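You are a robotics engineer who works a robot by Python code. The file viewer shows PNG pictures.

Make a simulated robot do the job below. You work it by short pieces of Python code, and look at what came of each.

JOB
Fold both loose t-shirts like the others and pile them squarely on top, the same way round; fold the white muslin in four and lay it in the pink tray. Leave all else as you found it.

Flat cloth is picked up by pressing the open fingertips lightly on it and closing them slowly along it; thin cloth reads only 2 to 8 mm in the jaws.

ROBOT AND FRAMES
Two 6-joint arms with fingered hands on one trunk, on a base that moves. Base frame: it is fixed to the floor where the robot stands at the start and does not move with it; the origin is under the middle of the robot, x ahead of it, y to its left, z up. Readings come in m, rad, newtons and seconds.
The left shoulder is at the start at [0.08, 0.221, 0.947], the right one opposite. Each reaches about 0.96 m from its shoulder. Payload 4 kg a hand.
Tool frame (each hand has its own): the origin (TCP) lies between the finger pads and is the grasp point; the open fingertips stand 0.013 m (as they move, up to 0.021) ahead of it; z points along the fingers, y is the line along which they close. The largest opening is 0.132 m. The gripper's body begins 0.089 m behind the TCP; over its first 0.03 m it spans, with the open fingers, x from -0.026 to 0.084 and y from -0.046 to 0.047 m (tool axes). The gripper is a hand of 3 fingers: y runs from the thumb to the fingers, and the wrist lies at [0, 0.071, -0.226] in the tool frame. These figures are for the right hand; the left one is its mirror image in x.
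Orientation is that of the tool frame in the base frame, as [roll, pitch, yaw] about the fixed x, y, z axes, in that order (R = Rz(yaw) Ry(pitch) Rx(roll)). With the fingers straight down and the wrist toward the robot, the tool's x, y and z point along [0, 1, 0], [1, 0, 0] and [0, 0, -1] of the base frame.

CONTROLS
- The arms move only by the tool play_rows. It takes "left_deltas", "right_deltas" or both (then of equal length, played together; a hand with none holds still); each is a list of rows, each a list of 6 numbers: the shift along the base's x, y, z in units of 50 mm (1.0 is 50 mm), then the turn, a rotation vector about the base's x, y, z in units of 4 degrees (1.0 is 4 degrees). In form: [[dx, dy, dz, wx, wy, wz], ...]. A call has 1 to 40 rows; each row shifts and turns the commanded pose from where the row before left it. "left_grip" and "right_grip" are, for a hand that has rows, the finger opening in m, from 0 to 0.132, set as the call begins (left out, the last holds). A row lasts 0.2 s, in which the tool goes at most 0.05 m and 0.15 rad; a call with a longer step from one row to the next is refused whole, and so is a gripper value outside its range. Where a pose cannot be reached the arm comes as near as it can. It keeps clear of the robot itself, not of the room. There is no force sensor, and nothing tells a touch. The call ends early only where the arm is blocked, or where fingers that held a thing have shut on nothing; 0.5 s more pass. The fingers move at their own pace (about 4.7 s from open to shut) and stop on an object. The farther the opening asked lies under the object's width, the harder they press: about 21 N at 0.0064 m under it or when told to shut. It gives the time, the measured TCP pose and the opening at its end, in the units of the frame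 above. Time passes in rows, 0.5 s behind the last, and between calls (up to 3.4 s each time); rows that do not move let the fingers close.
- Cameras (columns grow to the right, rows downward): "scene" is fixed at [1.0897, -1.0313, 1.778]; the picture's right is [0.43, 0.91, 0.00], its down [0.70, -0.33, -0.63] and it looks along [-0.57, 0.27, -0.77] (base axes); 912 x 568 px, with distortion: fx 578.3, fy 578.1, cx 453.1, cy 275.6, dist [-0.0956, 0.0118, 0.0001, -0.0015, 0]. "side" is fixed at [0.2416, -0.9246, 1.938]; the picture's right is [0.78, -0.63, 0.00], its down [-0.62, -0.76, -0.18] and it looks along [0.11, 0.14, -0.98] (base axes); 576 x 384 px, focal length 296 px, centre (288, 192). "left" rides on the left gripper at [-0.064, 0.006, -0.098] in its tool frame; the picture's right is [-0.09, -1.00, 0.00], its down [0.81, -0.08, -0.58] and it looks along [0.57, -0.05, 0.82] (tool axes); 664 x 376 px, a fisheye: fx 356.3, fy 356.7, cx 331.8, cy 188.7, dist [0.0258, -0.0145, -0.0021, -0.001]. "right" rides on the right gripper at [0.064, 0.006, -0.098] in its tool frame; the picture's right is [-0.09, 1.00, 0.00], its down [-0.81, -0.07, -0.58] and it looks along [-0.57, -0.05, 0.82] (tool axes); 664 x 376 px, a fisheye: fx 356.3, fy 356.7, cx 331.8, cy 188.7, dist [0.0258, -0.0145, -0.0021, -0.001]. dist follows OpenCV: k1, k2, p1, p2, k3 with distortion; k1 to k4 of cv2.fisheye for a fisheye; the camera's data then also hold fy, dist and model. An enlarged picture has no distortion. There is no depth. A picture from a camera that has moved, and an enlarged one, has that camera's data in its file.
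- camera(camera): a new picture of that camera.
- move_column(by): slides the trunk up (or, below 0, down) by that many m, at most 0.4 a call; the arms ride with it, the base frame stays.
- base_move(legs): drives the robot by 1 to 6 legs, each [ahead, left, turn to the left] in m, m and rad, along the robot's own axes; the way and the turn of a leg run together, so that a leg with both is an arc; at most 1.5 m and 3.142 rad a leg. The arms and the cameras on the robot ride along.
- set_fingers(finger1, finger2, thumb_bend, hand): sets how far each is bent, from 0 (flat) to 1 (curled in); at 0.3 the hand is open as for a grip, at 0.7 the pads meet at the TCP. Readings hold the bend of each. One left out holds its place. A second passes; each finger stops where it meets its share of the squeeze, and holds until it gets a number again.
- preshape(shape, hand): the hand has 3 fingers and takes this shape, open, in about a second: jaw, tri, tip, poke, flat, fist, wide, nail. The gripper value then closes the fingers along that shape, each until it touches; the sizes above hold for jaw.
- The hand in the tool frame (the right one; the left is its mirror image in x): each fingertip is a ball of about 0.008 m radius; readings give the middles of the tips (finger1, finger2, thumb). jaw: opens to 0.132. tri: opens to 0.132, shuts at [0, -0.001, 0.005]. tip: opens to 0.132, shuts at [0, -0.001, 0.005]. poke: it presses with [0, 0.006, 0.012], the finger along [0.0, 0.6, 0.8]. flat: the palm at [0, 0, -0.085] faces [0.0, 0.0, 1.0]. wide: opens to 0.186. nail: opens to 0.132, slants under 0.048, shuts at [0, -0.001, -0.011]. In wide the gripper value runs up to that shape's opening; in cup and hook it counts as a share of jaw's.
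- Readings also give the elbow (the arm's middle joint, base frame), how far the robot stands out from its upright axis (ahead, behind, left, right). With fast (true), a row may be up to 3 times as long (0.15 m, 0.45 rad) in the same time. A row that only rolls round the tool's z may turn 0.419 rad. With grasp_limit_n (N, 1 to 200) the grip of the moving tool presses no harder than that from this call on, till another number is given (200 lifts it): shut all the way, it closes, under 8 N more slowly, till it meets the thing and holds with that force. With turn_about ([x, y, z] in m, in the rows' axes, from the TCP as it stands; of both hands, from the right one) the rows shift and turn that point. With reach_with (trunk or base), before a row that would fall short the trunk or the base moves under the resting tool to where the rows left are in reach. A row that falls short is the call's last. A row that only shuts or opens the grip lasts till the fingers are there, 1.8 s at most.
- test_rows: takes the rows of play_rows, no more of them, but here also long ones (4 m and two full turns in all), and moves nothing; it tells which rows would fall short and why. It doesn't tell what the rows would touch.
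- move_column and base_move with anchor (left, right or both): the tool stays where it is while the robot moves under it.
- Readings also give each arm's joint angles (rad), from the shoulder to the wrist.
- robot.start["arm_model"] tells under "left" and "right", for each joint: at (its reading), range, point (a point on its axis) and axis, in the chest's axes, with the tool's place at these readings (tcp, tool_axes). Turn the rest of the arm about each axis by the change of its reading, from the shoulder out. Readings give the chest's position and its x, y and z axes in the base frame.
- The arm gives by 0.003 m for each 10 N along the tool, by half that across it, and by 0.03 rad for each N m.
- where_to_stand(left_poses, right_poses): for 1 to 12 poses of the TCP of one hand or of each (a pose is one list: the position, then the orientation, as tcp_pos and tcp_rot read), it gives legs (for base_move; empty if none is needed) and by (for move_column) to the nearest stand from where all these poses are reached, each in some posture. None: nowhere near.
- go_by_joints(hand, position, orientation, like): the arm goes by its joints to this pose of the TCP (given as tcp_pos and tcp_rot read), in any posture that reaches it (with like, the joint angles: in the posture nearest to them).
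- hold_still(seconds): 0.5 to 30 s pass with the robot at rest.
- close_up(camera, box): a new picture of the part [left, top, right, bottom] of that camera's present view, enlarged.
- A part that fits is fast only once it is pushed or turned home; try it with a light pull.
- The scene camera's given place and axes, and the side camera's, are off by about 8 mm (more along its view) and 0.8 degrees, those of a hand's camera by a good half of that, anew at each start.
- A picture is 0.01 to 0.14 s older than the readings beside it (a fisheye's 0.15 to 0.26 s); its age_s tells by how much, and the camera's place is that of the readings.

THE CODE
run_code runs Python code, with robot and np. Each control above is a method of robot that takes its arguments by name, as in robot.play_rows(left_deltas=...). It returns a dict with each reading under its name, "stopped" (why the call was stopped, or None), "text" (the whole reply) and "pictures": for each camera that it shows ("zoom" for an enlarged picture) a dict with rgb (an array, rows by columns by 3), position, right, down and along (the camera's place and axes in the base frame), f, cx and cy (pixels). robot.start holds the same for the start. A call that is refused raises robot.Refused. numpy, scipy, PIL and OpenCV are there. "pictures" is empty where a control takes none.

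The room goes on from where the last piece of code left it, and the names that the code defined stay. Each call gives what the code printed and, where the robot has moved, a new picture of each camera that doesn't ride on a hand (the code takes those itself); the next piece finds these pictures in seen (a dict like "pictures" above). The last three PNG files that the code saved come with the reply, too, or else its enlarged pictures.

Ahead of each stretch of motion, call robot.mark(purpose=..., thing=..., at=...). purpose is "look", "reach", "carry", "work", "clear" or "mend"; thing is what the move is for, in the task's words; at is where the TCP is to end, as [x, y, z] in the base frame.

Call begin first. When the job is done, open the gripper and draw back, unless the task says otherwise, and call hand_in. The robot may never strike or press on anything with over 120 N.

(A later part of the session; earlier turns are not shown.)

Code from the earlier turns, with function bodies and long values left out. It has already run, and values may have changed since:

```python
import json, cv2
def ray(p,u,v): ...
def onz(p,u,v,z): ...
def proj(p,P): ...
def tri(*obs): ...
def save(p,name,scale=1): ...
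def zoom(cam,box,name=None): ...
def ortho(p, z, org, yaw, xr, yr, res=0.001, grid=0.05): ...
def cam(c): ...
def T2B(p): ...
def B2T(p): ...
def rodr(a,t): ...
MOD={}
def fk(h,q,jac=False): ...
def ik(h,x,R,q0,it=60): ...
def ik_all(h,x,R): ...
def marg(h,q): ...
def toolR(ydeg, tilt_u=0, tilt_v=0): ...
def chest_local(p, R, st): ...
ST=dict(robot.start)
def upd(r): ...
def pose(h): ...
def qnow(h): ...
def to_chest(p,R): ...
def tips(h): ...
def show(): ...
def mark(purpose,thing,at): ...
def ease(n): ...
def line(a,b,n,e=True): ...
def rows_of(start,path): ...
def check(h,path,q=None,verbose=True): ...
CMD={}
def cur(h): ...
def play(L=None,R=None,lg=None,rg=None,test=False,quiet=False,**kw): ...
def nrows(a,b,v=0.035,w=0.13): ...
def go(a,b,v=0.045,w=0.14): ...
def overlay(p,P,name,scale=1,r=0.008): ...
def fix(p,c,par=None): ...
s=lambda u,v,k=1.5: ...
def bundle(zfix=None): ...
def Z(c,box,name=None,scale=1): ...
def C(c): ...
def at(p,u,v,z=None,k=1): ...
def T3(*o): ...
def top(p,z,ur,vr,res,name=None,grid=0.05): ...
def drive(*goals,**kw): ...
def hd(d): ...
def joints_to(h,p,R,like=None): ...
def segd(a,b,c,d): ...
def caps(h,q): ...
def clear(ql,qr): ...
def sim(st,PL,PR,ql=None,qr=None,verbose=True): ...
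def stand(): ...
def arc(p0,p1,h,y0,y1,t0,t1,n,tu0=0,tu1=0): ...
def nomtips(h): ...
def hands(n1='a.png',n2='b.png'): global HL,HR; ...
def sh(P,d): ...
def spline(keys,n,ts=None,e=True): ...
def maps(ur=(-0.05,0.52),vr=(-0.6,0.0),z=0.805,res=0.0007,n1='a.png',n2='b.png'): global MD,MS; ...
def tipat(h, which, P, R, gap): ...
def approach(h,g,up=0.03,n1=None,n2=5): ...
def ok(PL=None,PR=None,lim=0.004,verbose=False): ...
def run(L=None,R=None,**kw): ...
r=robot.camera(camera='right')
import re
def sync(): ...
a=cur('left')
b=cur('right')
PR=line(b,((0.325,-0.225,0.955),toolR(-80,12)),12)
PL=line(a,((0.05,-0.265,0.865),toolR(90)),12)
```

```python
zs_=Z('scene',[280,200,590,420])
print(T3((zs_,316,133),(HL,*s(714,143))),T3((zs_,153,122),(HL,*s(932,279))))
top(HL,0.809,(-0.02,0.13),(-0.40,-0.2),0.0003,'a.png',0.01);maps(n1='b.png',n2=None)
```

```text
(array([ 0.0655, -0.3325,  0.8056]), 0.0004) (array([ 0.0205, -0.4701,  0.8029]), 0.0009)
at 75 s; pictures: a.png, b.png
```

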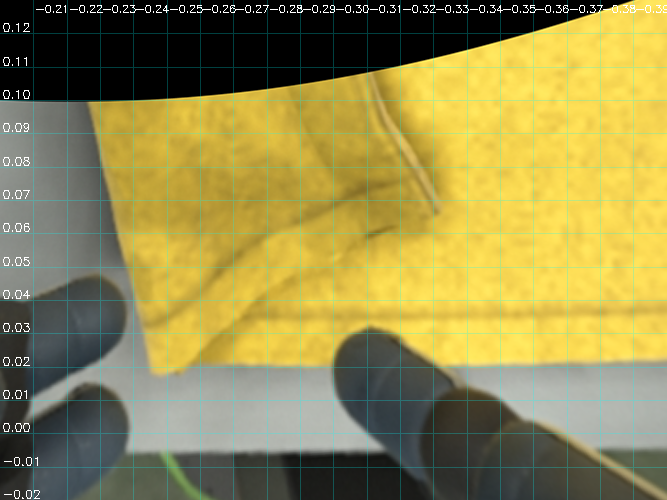

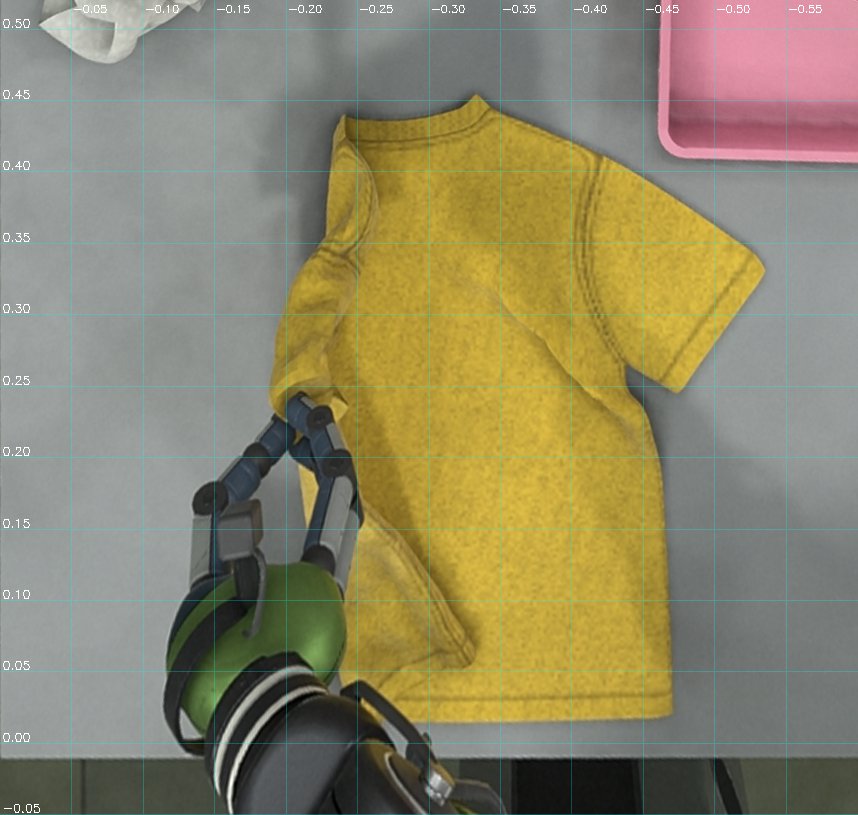

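```python
def curve_match(p,uv,q,poly,zr=(0.8,1.0)):
    o,d=ray(p,*uv);zs=np.linspace(*zr,400);X=o+d*((zs-o[2])/d[2])[:,None];w=proj(q,X)
    poly=np.array(poly,float);D=np.full(len(X),1e9)
    for a,b in zip(poly[:-1],poly[1:]):
        k=np.clip((w-a)@(b-a)/((b-a)@(b-a)),0,1)[:,None];D=np.minimum(D,np.linalg.norm(w-a-k*(b-a),axis=1))
    i=D.argmin();return np.round(B2T(X[i]),4),round(D[i],1)
zq=Z('scene',[370,225,460,285],'a.png')
zr_=Z('right',[270,190,450,376],'b.png')
zl_=Z('left',[330,0,560,170],'c.png')
```

```text
at 75 s; pictures: a.png, b.png, c.png
```

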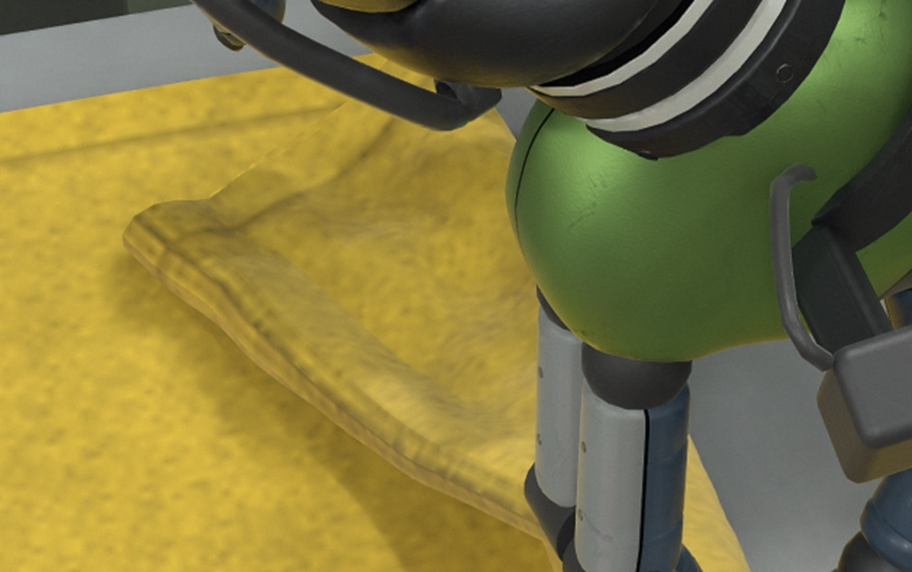

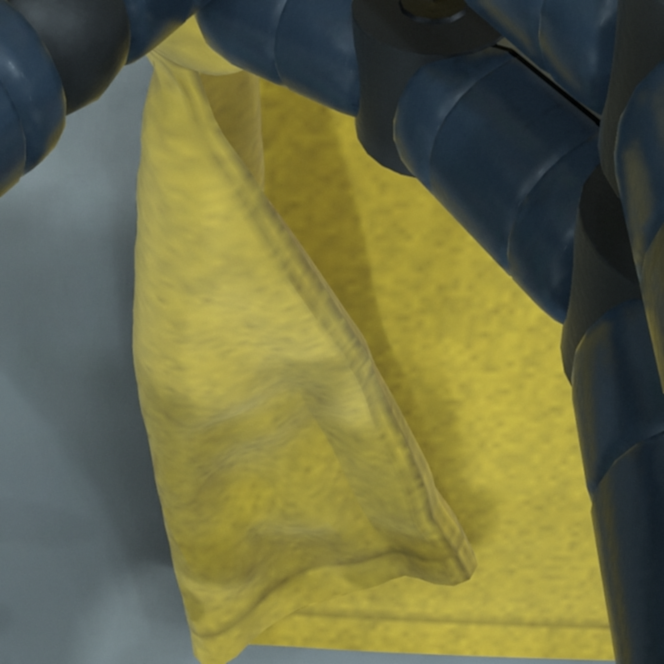

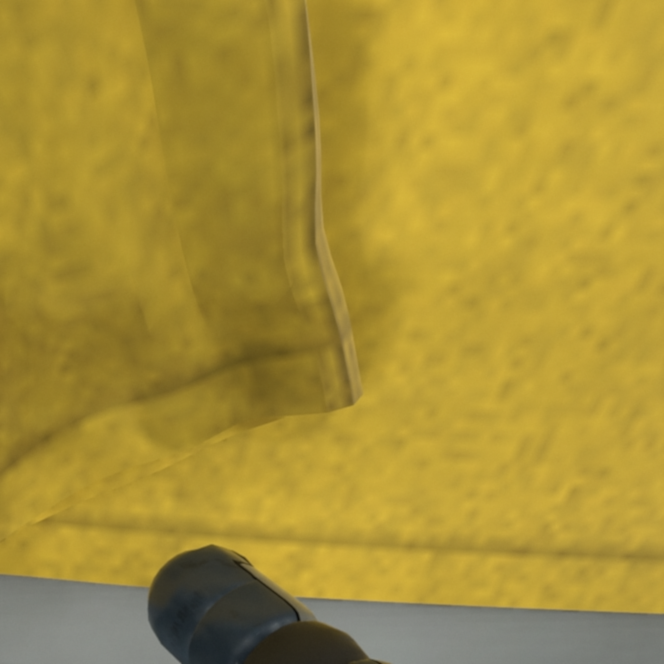

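```python
poly=[(124,238),(170,282),(215,318),(260,368),(330,415),(410,474),(530,530)]
for uv in[(360,400),(345,310),(322,230),(318,120),(308,10)]:print('L',curve_match(zl_,uv,zq,poly))
for uv in[(472,575),(440,500),(405,425),(368,350),(315,265),(265,200)]:print('R',curve_match(zr_,uv,zq,poly))
print(T3((zq,126,238),(zl_,360,400),(zr_,470,577)))
```

```text
L (array([ 0.067 , -0.3324,  0.8105]), np.float64(0.5))
L (array([ 0.0833, -0.3237,  0.811 ]), np.float64(0.2))
L (array([ 0.0959, -0.3153,  0.811 ]), np.float64(0.3))
L (array([ 0.1117, -0.3089,  0.813 ]), np.float64(0.4))
L (array([ 0.1249, -0.3021,  0.8165]), np.float64(0.6))
R (array([ 0.0527, -0.3292,  0.8035]), np.float64(27.3))
R (array([ 0.0812, -0.3148,  0.8   ]), np.float64(11.4))
R (array([ 0.1116, -0.2991,  0.8   ]), np.float64(5.8))
R (array([ 0.1505, -0.2808,  0.8125]), np.float64(0.2))
R (array([ 0.1972, -0.2583,  0.8376]), np.float64(11.9))
R (array([ 0.1902, -0.2483,  0.8   ]), np.float64(95.5))
(array([ 0.0672, -0.3289,  0.8137]), 0.0053)
at 75 s; pictures: none, as the robot has not moved
```

```python
def closing(g,d,total,extra=3):
    # hand shift along d that keeps one side of the closing pinch nearly still
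    n=max(1,int(np.ceil((abs(total)-0.003)/0.0029)));k=np.minimum(1,(0.003+0.0029*np.arange(1,n+1))/abs(total))
    P=[sh(g,np.array(d)*total*x) for x in k];return P+[P[-1]]*extra
Rl=toolR(115,0,3)
gl=(np.array([0.083,-0.304,0.8185]),Rl)
run(L=approach('left',gl,0.02,7,4),lg=0.038)
HL=C('left');save(HL,'a.png',1.5)
P=closing(gl,hd(115),0.020)
run(L=P,lg=0)
HL=C('left');save(HL,'b.png',1.5)
run(L=line(cur('left'),((0.062,-0.262,0.852),toolR(108)),7))
HL=C('left');save(HL,'c.png',1.5)
```

```text
t 77.9 stopped None base [-0.25  -0.387] 27.7 chest z 1.4062
  left [ 0.0822 -0.3038  0.8192] y [-0.42  0.91  0.05] z [ 0.    0.05 -1.  ] gap 0.0392 q [-0.77 -0.08  1.82  0.48 -1.29  2.25] tipz [0.8159 0.8152 0.8142]
  right [ 0.3248 -0.2249  0.955 ] y [ 0.17 -0.98  0.03] z [ 0.2   0.01 -0.98] gap 0.0 q [-0.11  0.24  1.83  0.52 -1.59  2.05] tipz [0.9513 0.9483 0.9512]
t 80.3 stopped None base [-0.25  -0.387] 27.7 chest z 1.4061
  left [ 0.0745 -0.2857  0.8196] y [-0.42  0.91  0.05] z [ 0.    0.05 -1.  ] gap 0.0 q [-0.73 -0.12  1.85  0.5  -1.31  2.22] tipz [0.814  0.8132 0.8136]
  right [ 0.3247 -0.2246  0.9549] y [ 0.17 -0.98  0.03] z [ 0.2   0.01 -0.98] gap 0.0 q [-0.11  0.24  1.83  0.52 -1.59  2.05] tipz [0.9512 0.9482 0.9511]
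t 82.6 stopped None base [-0.25  -0.387] 27.7 chest z 1.4062
  left [ 0.0617 -0.2615  0.8524] y [-0.3   0.95  0.  ] z [-0.  0. -1.] gap 0.0 q [-0.61 -0.14  1.96  0.62 -1.5   2.07] tipz [0.8463 0.8468 0.848 ]
  right [ 0.3248 -0.2247  0.955 ] y [ 0.17 -0.98  0.03] z [ 0.2   0.01 -0.98] gap 0.0 q [-0.11  0.24  1.83  0.52 -1.59  2.05] tipz [0.9513 0.9483 0.9512]
at 83 s; pictures: scene, side, a.png, b.png, c.png
```

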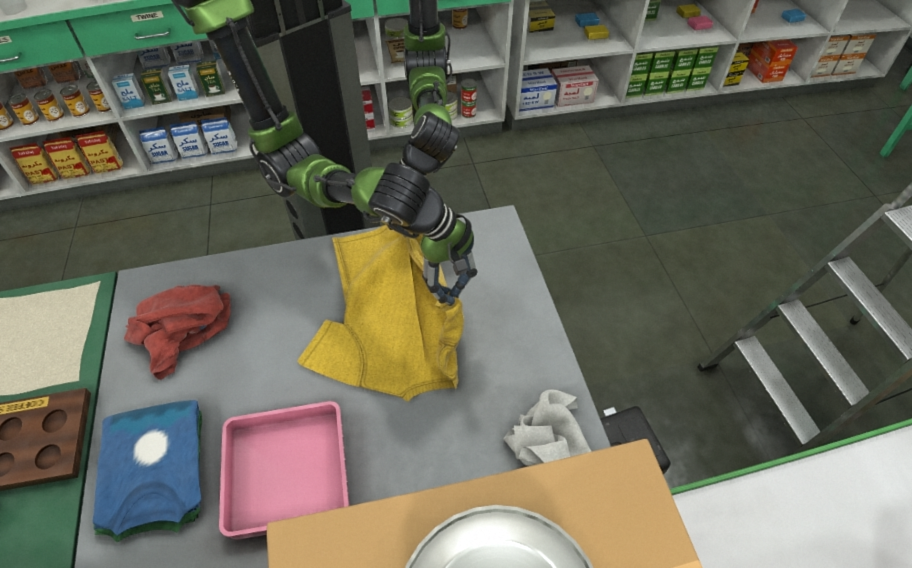

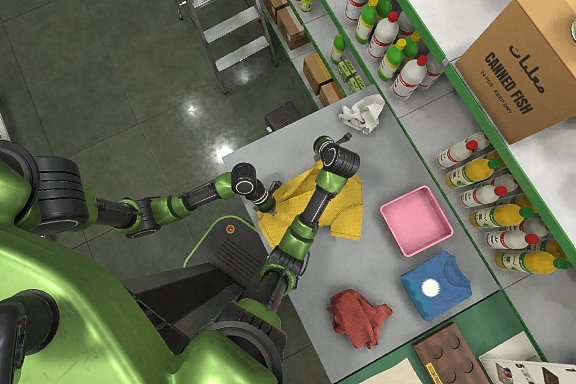

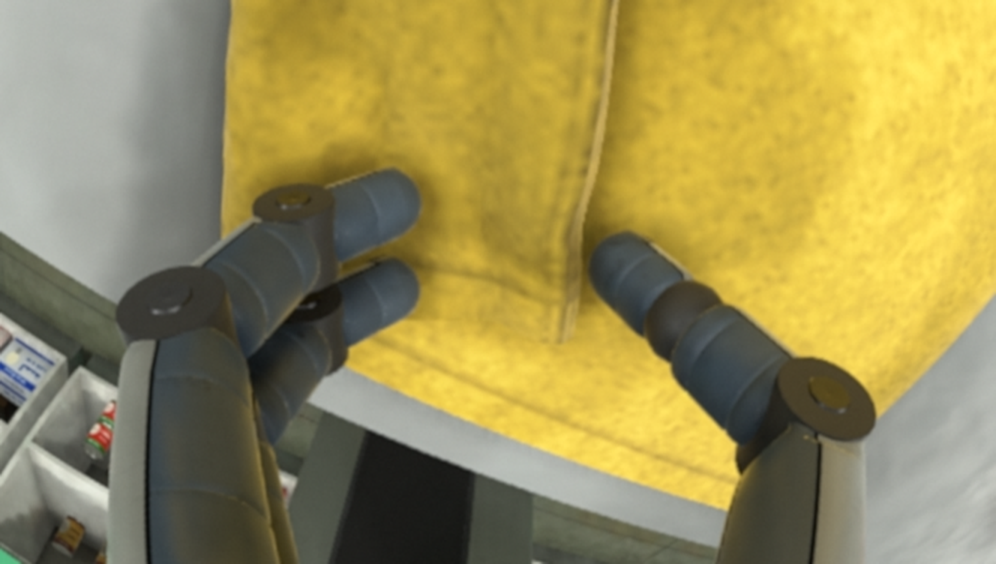

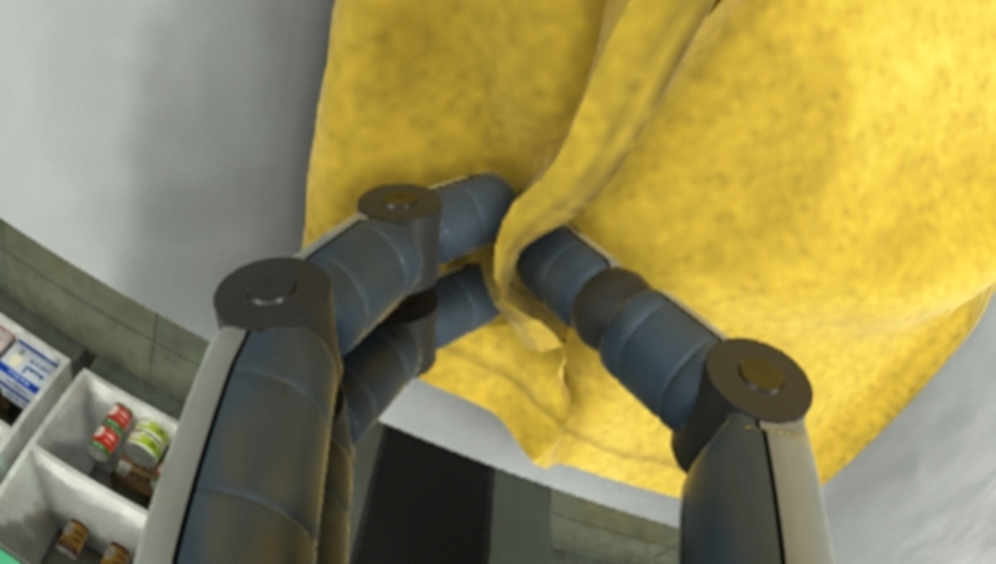

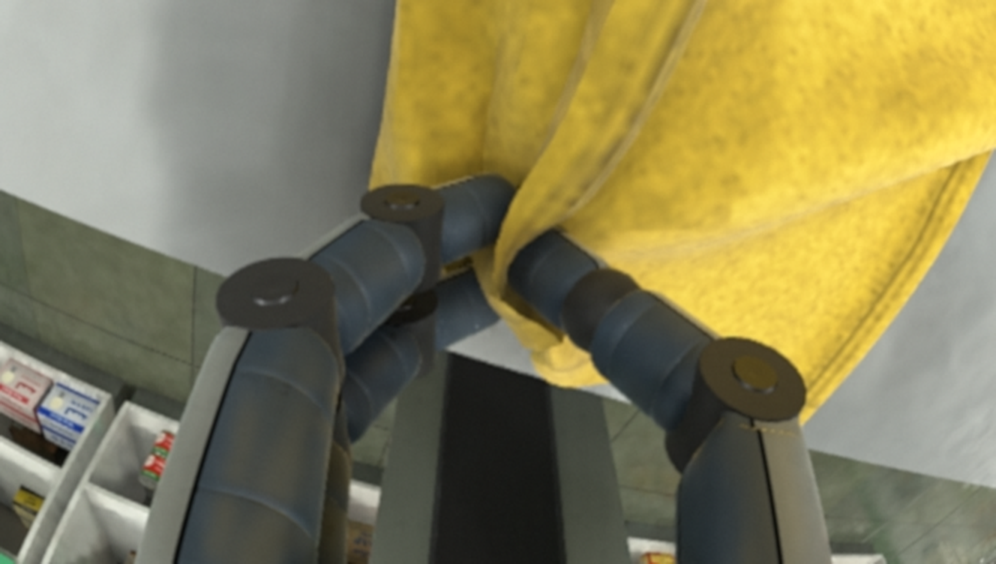

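```python
a=cur('left')
run(L=[a]*4,lg=0.013)
HL=C('left');save(HL,'a.png',1.5);Z('left',[240,60,460,300],'b.png');Z('side',[232,170,328,250],'c.png',1.5);
```

```text
t 84.2 stopped None base [-0.25  -0.387] 27.7 chest z 1.4062
  left [ 0.0615 -0.2614  0.8523] y [-0.3   0.95  0.  ] z [-0.  0. -1.] gap 0.014 q [-0.61 -0.14  1.96  0.62 -1.5   2.07] tipz [0.8477 0.847  0.8484]
  right [ 0.3247 -0.2247  0.955 ] y [ 0.17 -0.98  0.03] z [ 0.2   0.01 -0.98] gap 0.0 q [-0.11  0.24  1.83  0.52 -1.59  2.05] tipz [0.9513 0.9483 0.9512]
at 84 s; pictures: scene, side, a.png, b.png, c.png
```

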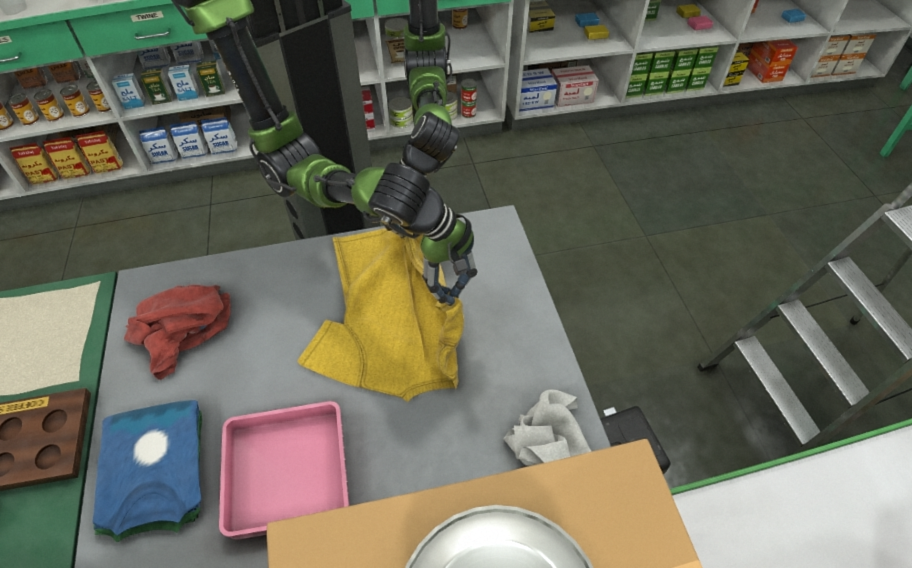

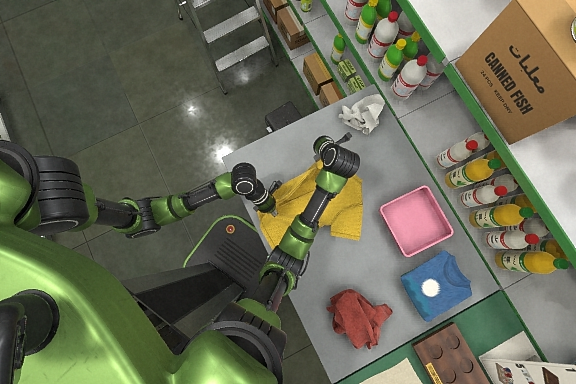

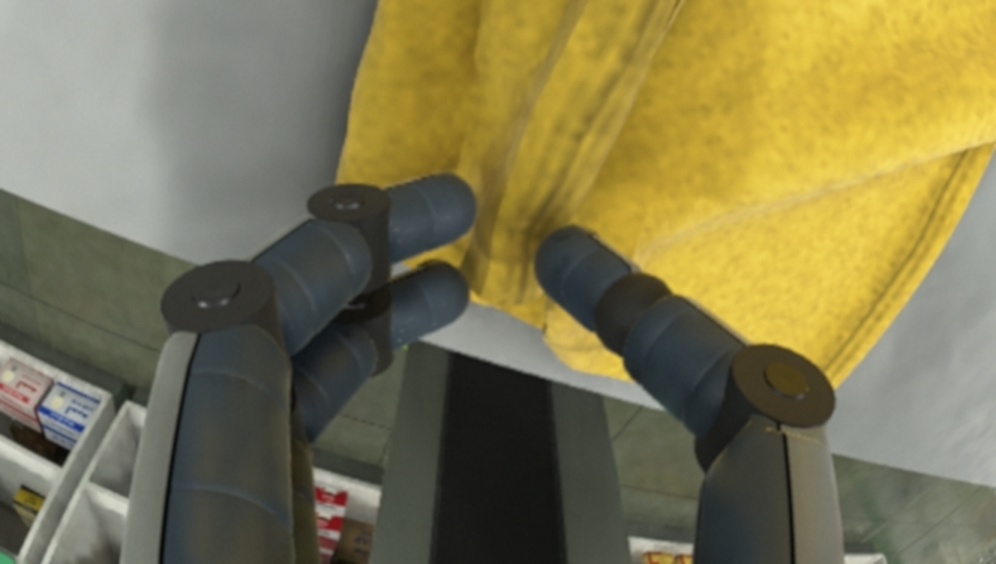

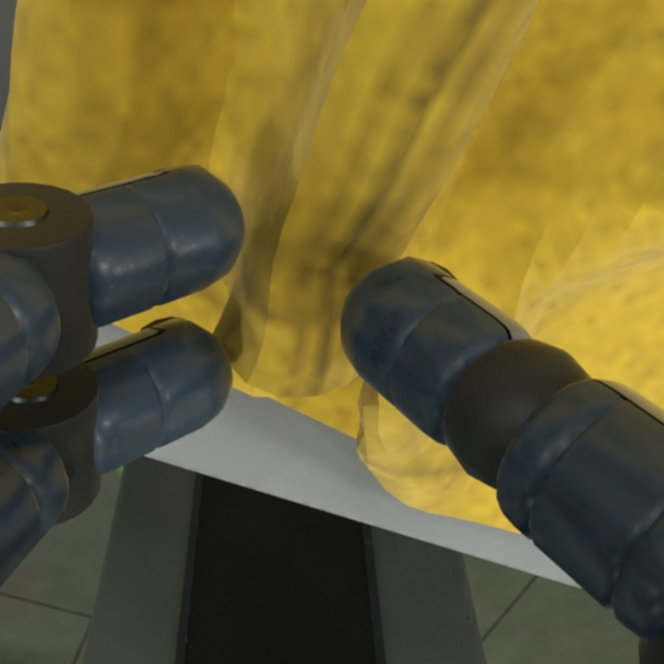

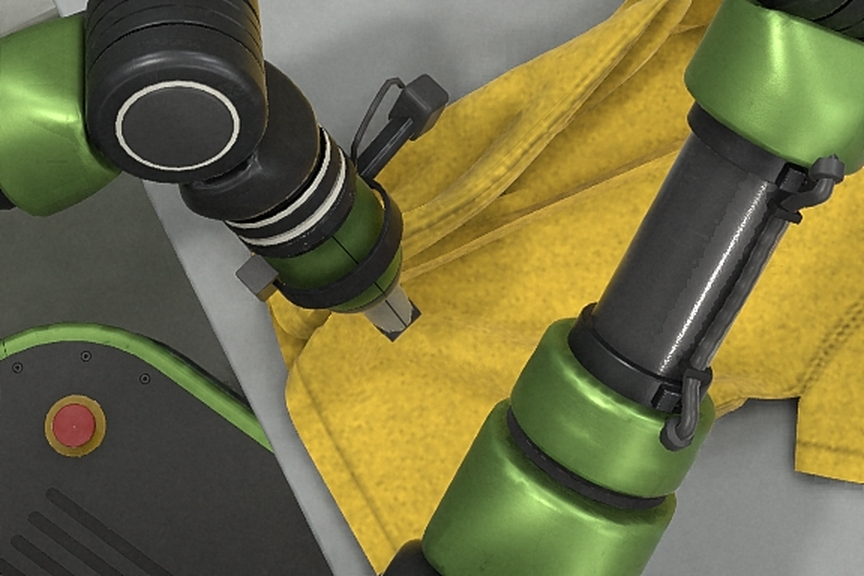

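```python
zl_=Z('left',[250,20,470,280],'a.png');zr_=Z('right',[250,200,430,376],'b.png');zd_=Z('side',[250,170,330,230],'c.png',1.5)
```

```text
at 84 s; pictures: a.png, b.png, c.png
```

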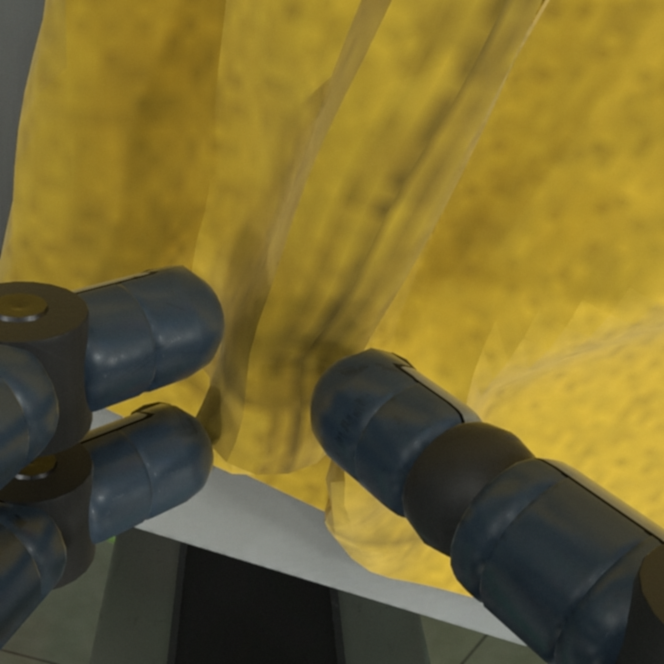

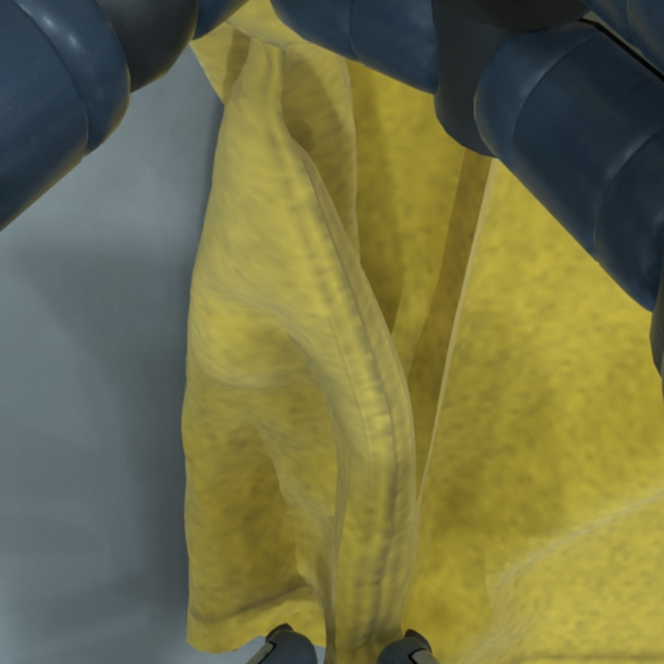

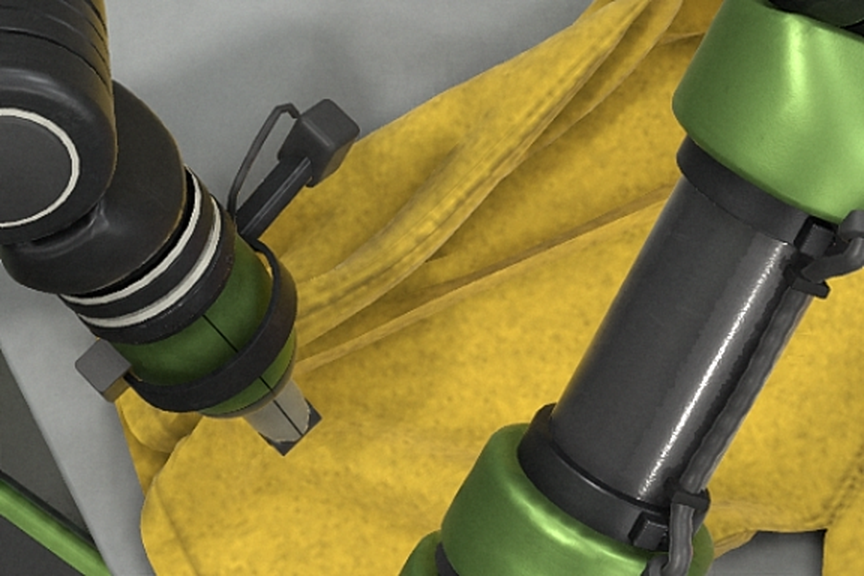

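```python
pd=[s(*x) for x in[(260,345),(300,325),(350,298),(400,262),(450,205),(520,130),(590,55)]]
pr=[(370,664),(375,640),(385,560),(392,470),(380,380),(345,270),(300,170)]
for uv in[(300,430),(310,350),(385,205),(450,90),(490,10)]:print(curve_match(zl_,uv,zd_,pd),curve_match(zl_,uv,zr_,pr))
pd2=[s(*x) for x in[(300,365),(420,305),(540,252),(670,195)]]
for uv in[(420,500),(440,400),(465,280),(490,165)]:print('ridge',curve_match(zr_,uv,zd_,pd2))
print(tips('left'))
```

```text
(array([ 0.0685, -0.2633,  0.8647]), np.float64(22.1)) (array([ 0.0502, -0.273 ,  0.8346]), np.float64(14.9))
(array([ 0.0708, -0.2646,  0.8466]), np.float64(14.1)) (array([ 0.0585, -0.2718,  0.8211]), np.float64(0.0))
(array([ 0.09  , -0.2688,  0.8316]), np.float64(0.1)) (array([ 0.0892, -0.2696,  0.8286]), np.float64(0.0))
(array([ 0.1079, -0.2687,  0.8341]), np.float64(0.0)) (array([ 0.1086, -0.2667,  0.8411]), np.float64(0.1))
(array([ 0.1181, -0.2682,  0.8351]), np.float64(0.1)) (array([ 0.1183, -0.2658,  0.8436]), np.float64(0.0))
ridge (array([ 0.0924, -0.2805,  0.813 ]), np.float64(0.1))
ridge (array([ 0.1319, -0.281 ,  0.815 ]), np.float64(0.1))
ridge (array([ 0.1718, -0.2825,  0.814 ]), np.float64(0.1))
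ridge (array([ 0.2067, -0.2842,  0.813 ]), np.float64(0.0))
[[ 0.06870955 -0.24399039  0.84772294]
 [ 0.04522828 -0.25000978  0.84702517]
 [ 0.06622177 -0.27732397  0.84837357]]
at 84 s; pictures: none, as the robot has not moved
```

```python
gl=(np.array([0.096,-0.265,0.8285]),toolR(92))
run(L=line(cur('left'),sh(gl,(0,0,0.026)),5)+line(sh(gl,(0,0,0.026)),gl,4),lg=0.028,quiet=True)
HL=C('left');save(HL,'a.png',1.5)
run(L=[gl]*6+line(gl,((0.075,-0.225,0.868),toolR(90)),7),lg=0)
hands('b.png','c.png')
```

```text
t 91.5 stopped None base [-0.25  -0.387] 27.7 chest z 1.4062
  left [ 0.0747 -0.2246  0.8681] y [ 0.  1. -0.] z [ 0. -0. -1.] gap 0.0 q [-0.49 -0.05  1.92  0.72 -1.8   1.76] tipz [0.8624 0.8624 0.8632]
  right [ 0.3247 -0.2247  0.9551] y [ 0.17 -0.98  0.03] z [ 0.2   0.01 -0.98] gap 0.0 q [-0.11  0.24  1.83  0.52 -1.59  2.05] tipz [0.9514 0.9484 0.9513]
at 92 s; pictures: scene, side, a.png, b.png, c.png
```

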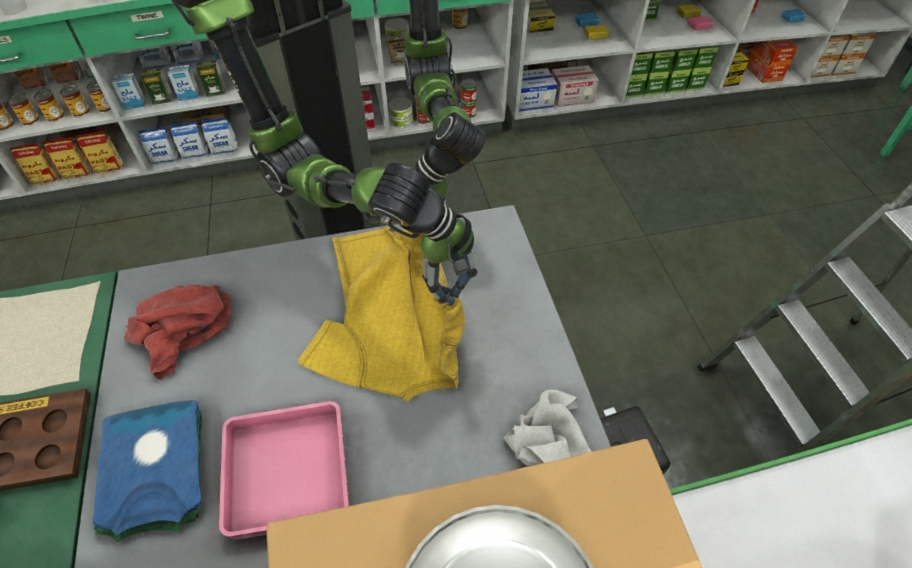

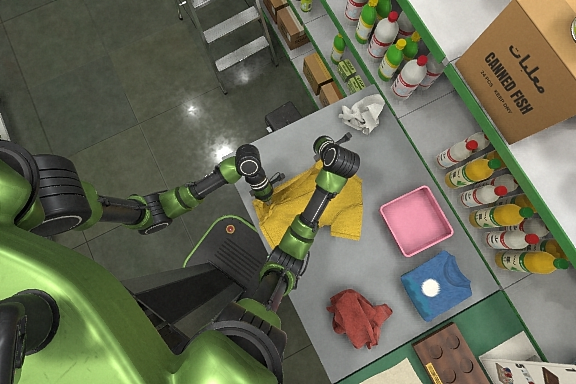

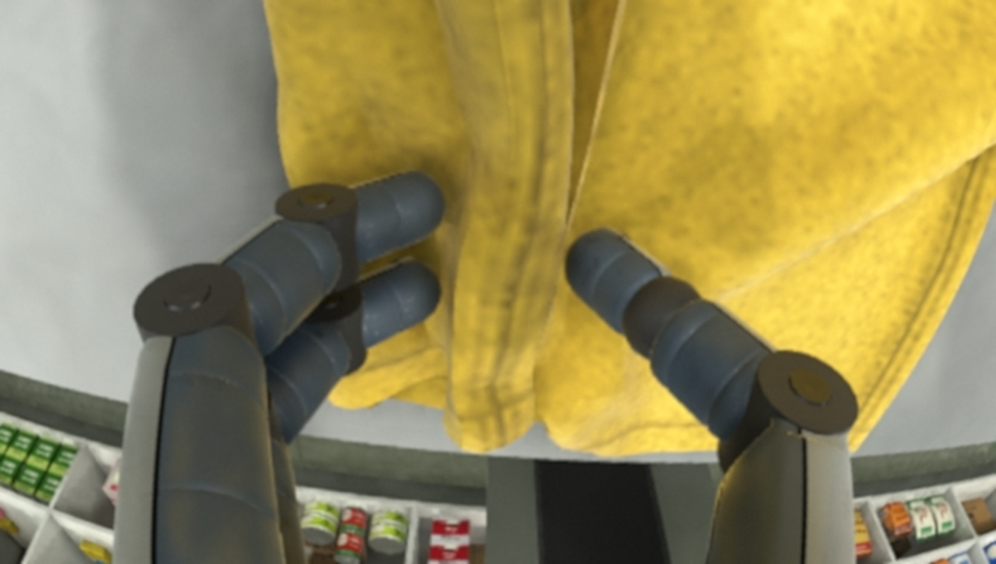

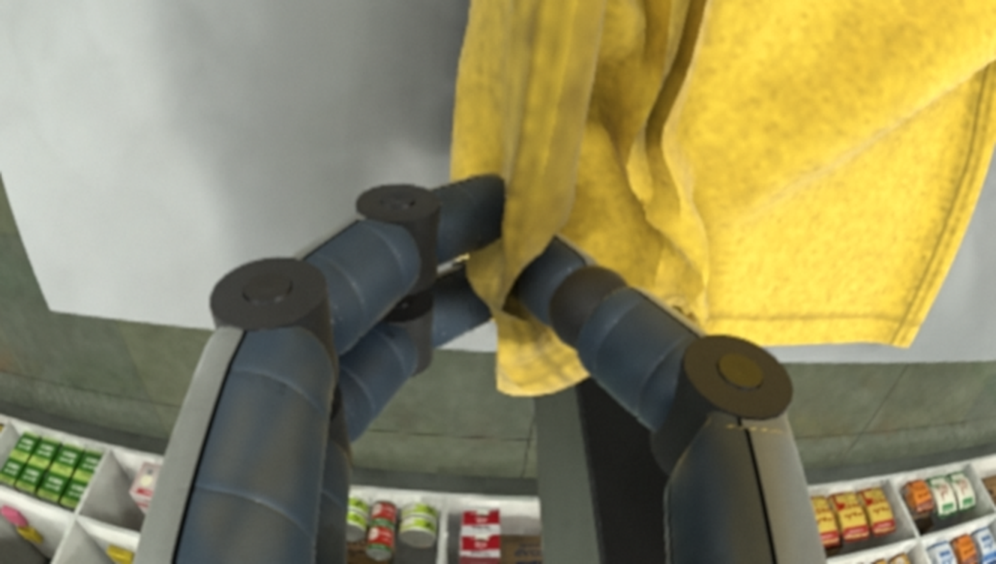

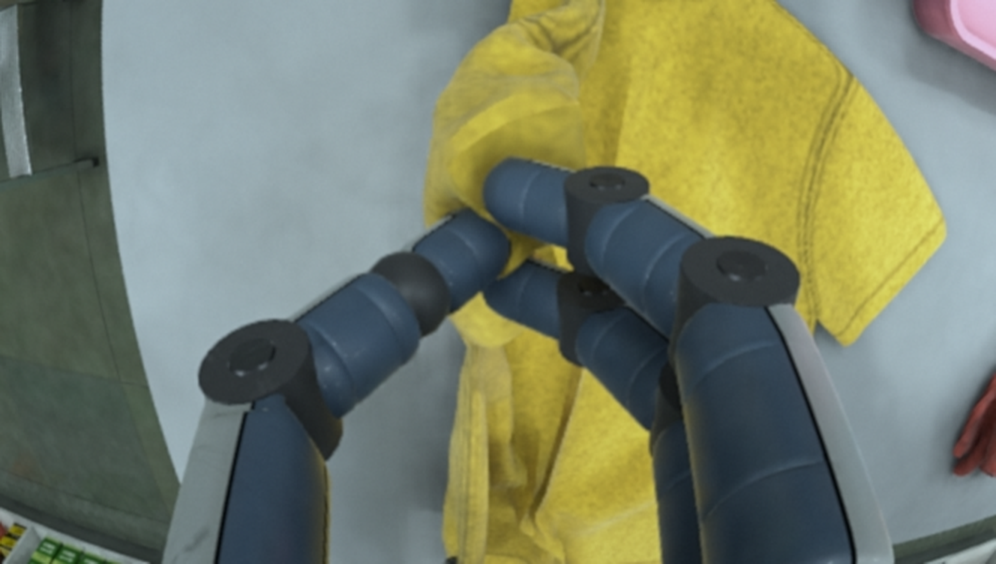

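```python
PL=spline([cur('left'),((0.068,-0.165,0.862),toolR(90)),((0.066,-0.095,0.836),toolR(90,0,-8))],16)
PR=spline([cur('right'),((0.328,-0.115,0.915),toolR(-65,10,6)),((0.330,-0.018,0.842),toolR(-55,10,12))],16)
run(L=PL,R=PR)
maps(n2=None,vr=(-0.56,0.04));hands('b.png','c.png')
```

```text
BAD left 13 16 0.0046 [-0.09  0.    1.75  0.83 -1.97  1.43] [ 0.066 -0.103  0.84 ]
Traceback (most recent call last):
  File "code43", line 4, in <module>
    run(L=PL,R=PR)
    ~~~^^^^^^^^^^^
  File "code31", line 19, in run
    assert ok(L,R),'path not fit'
           ~~^^^^^
AssertionError: path not fit
at 92 s; pictures: none, as the robot has not moved
```

```python
PL=spline([cur('left'),((0.068,-0.165,0.862),toolR(95,5)),((0.066,-0.095,0.836),toolR(97,8,0))],16)
run(L=PL,R=PR)
maps(n2=None,vr=(-0.56,0.04));hands('b.png','c.png')
```

```text
t 100.4 stopped None base [-0.25  -0.387] 27.7 chest z 1.4061
  left [ 0.0659 -0.0952  0.8365] y [-0.12  0.99 -0.02] z [ 0.13 -0.   -0.99] gap 0.0 q [-0.09 -0.12  1.89  0.74 -1.79  1.42] tipz [0.8324 0.829  0.8318]
  right [ 0.3294 -0.0177  0.842 ] y [ 0.58 -0.81 -0.07] z [ 0.17  0.21 -0.96] gap 0.0 q [-0.31  0.63  0.85  0.78 -1.18  1.46] tipz [0.8385 0.8344 0.8389]
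at 102 s; pictures: scene, side, a.png, b.png, c.png
```

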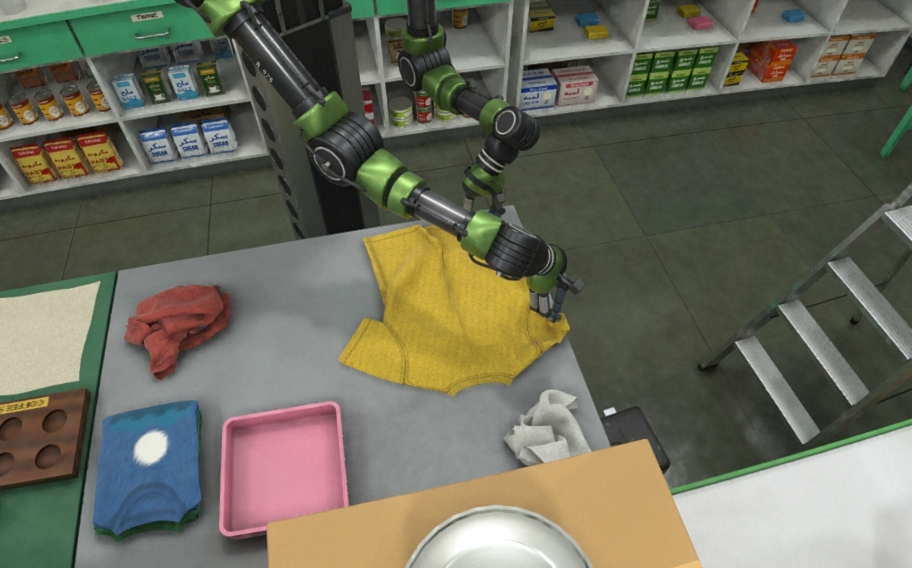

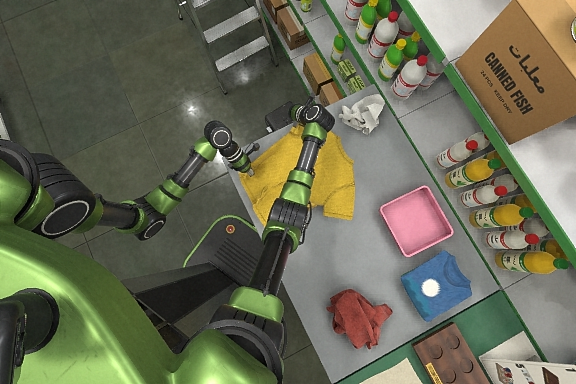

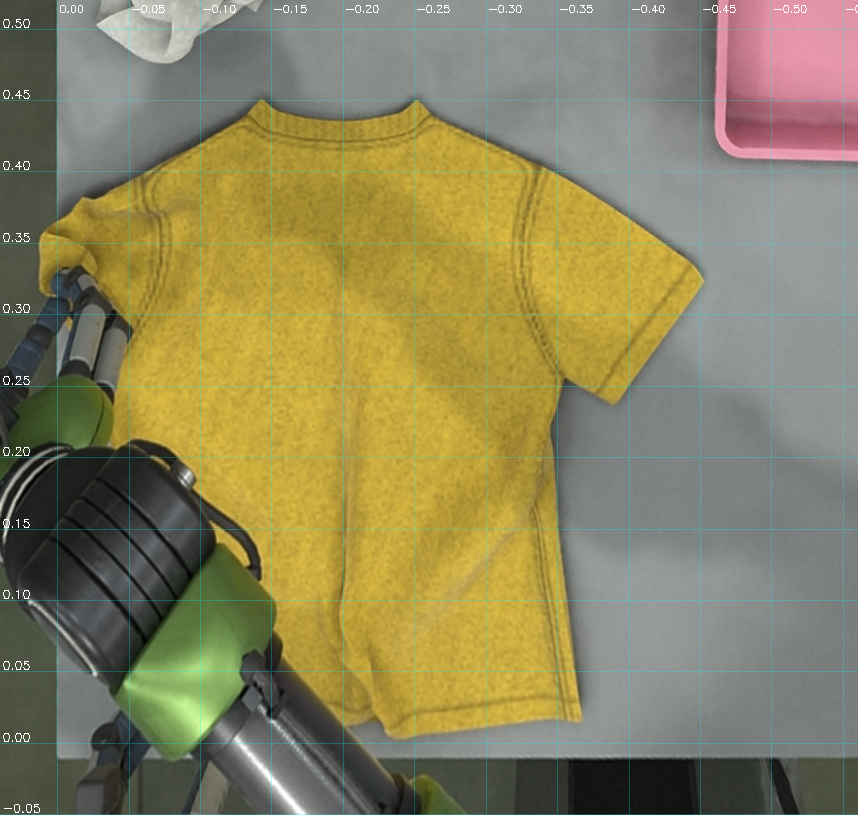

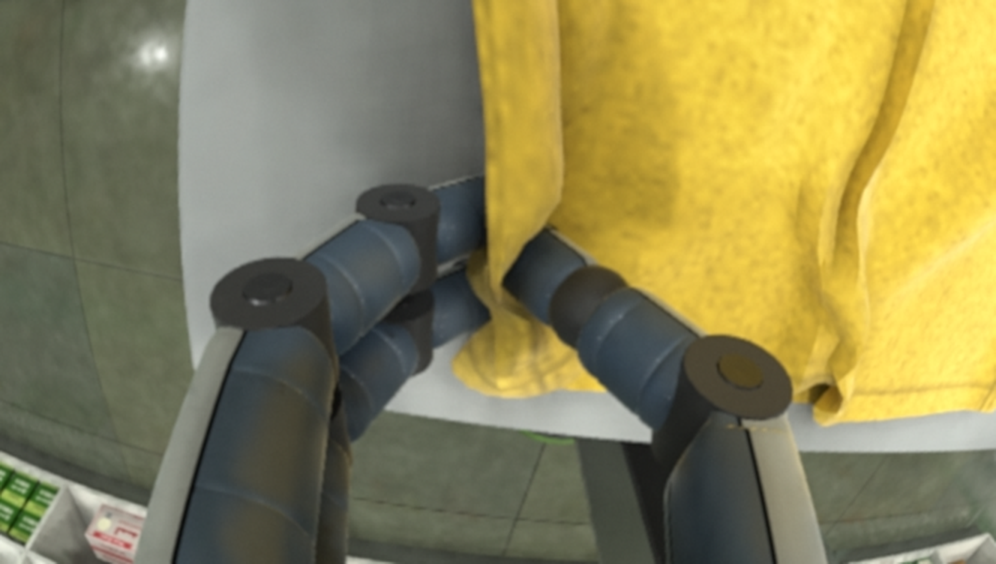

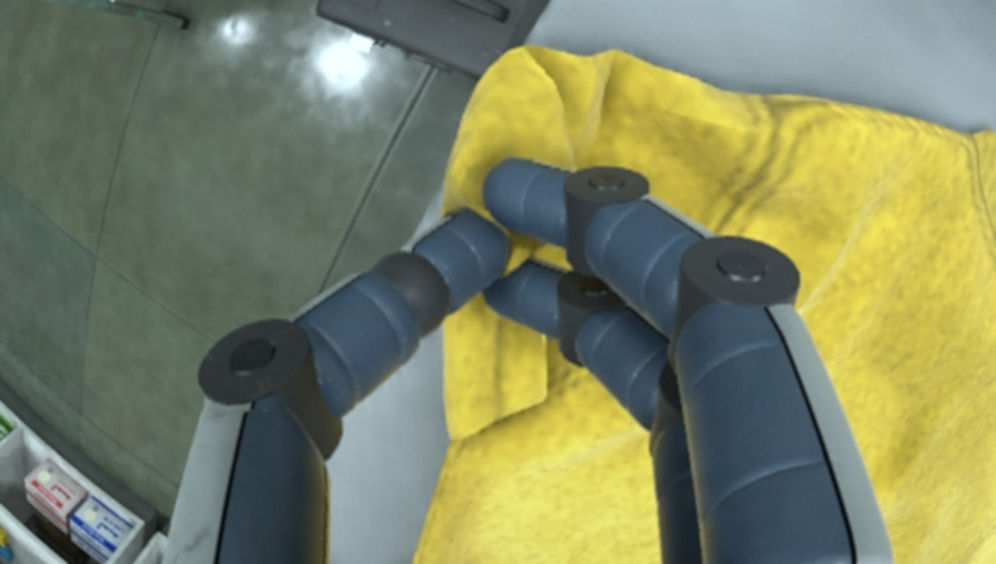

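```python
K1=[cur('left'),((0.072,-0.150,0.925),toolR(105,15,8)),((0.080,-0.215,1.00),toolR(115,25,12))]
K2=[cur('right'),((0.327,-0.085,0.925),toolR(-62,14,12)),((0.322,-0.16,0.985),toolR(-72,18,10))]
PL=spline(K1,12);PR=spline(K2,12)
PL+=spline([K1[-1],((0.074,-0.150,0.935),toolR(105,15,8)),((0.066,-0.095,0.868),toolR(97,10,8))],14)
PR+=spline([K2[-1],((0.322,-0.115,0.955),toolR(-66,16,10)),((0.320,-0.085,0.925),toolR(-62,14,10))],14)
run(L=PL,R=PR)
maps(n2='b.png',vr=(-0.56,0.04));HL=C('left');save(HL,'c.png',1.5)
```

```text
t 111.6 stopped None base [-0.25  -0.387] 27.7 chest z 1.4062
  left [ 0.0663 -0.0948  0.8685] y [-0.13  0.98  0.11] z [ 0.17  0.14 -0.98] gap 0.0 q [-0.18 -0.16  2.04  0.62 -1.78  1.48] tipz [0.8662 0.8612 0.8631]
  right [ 0.3192 -0.0851  0.9251] y [ 0.48 -0.88 -0.04] z [ 0.24  0.17 -0.96] gap 0.0 q [-0.27  0.4   1.47  0.64 -1.4   1.77] tipz [0.9222 0.9172 0.9218]
at 113 s; pictures: scene, side, a.png, b.png, c.png
```

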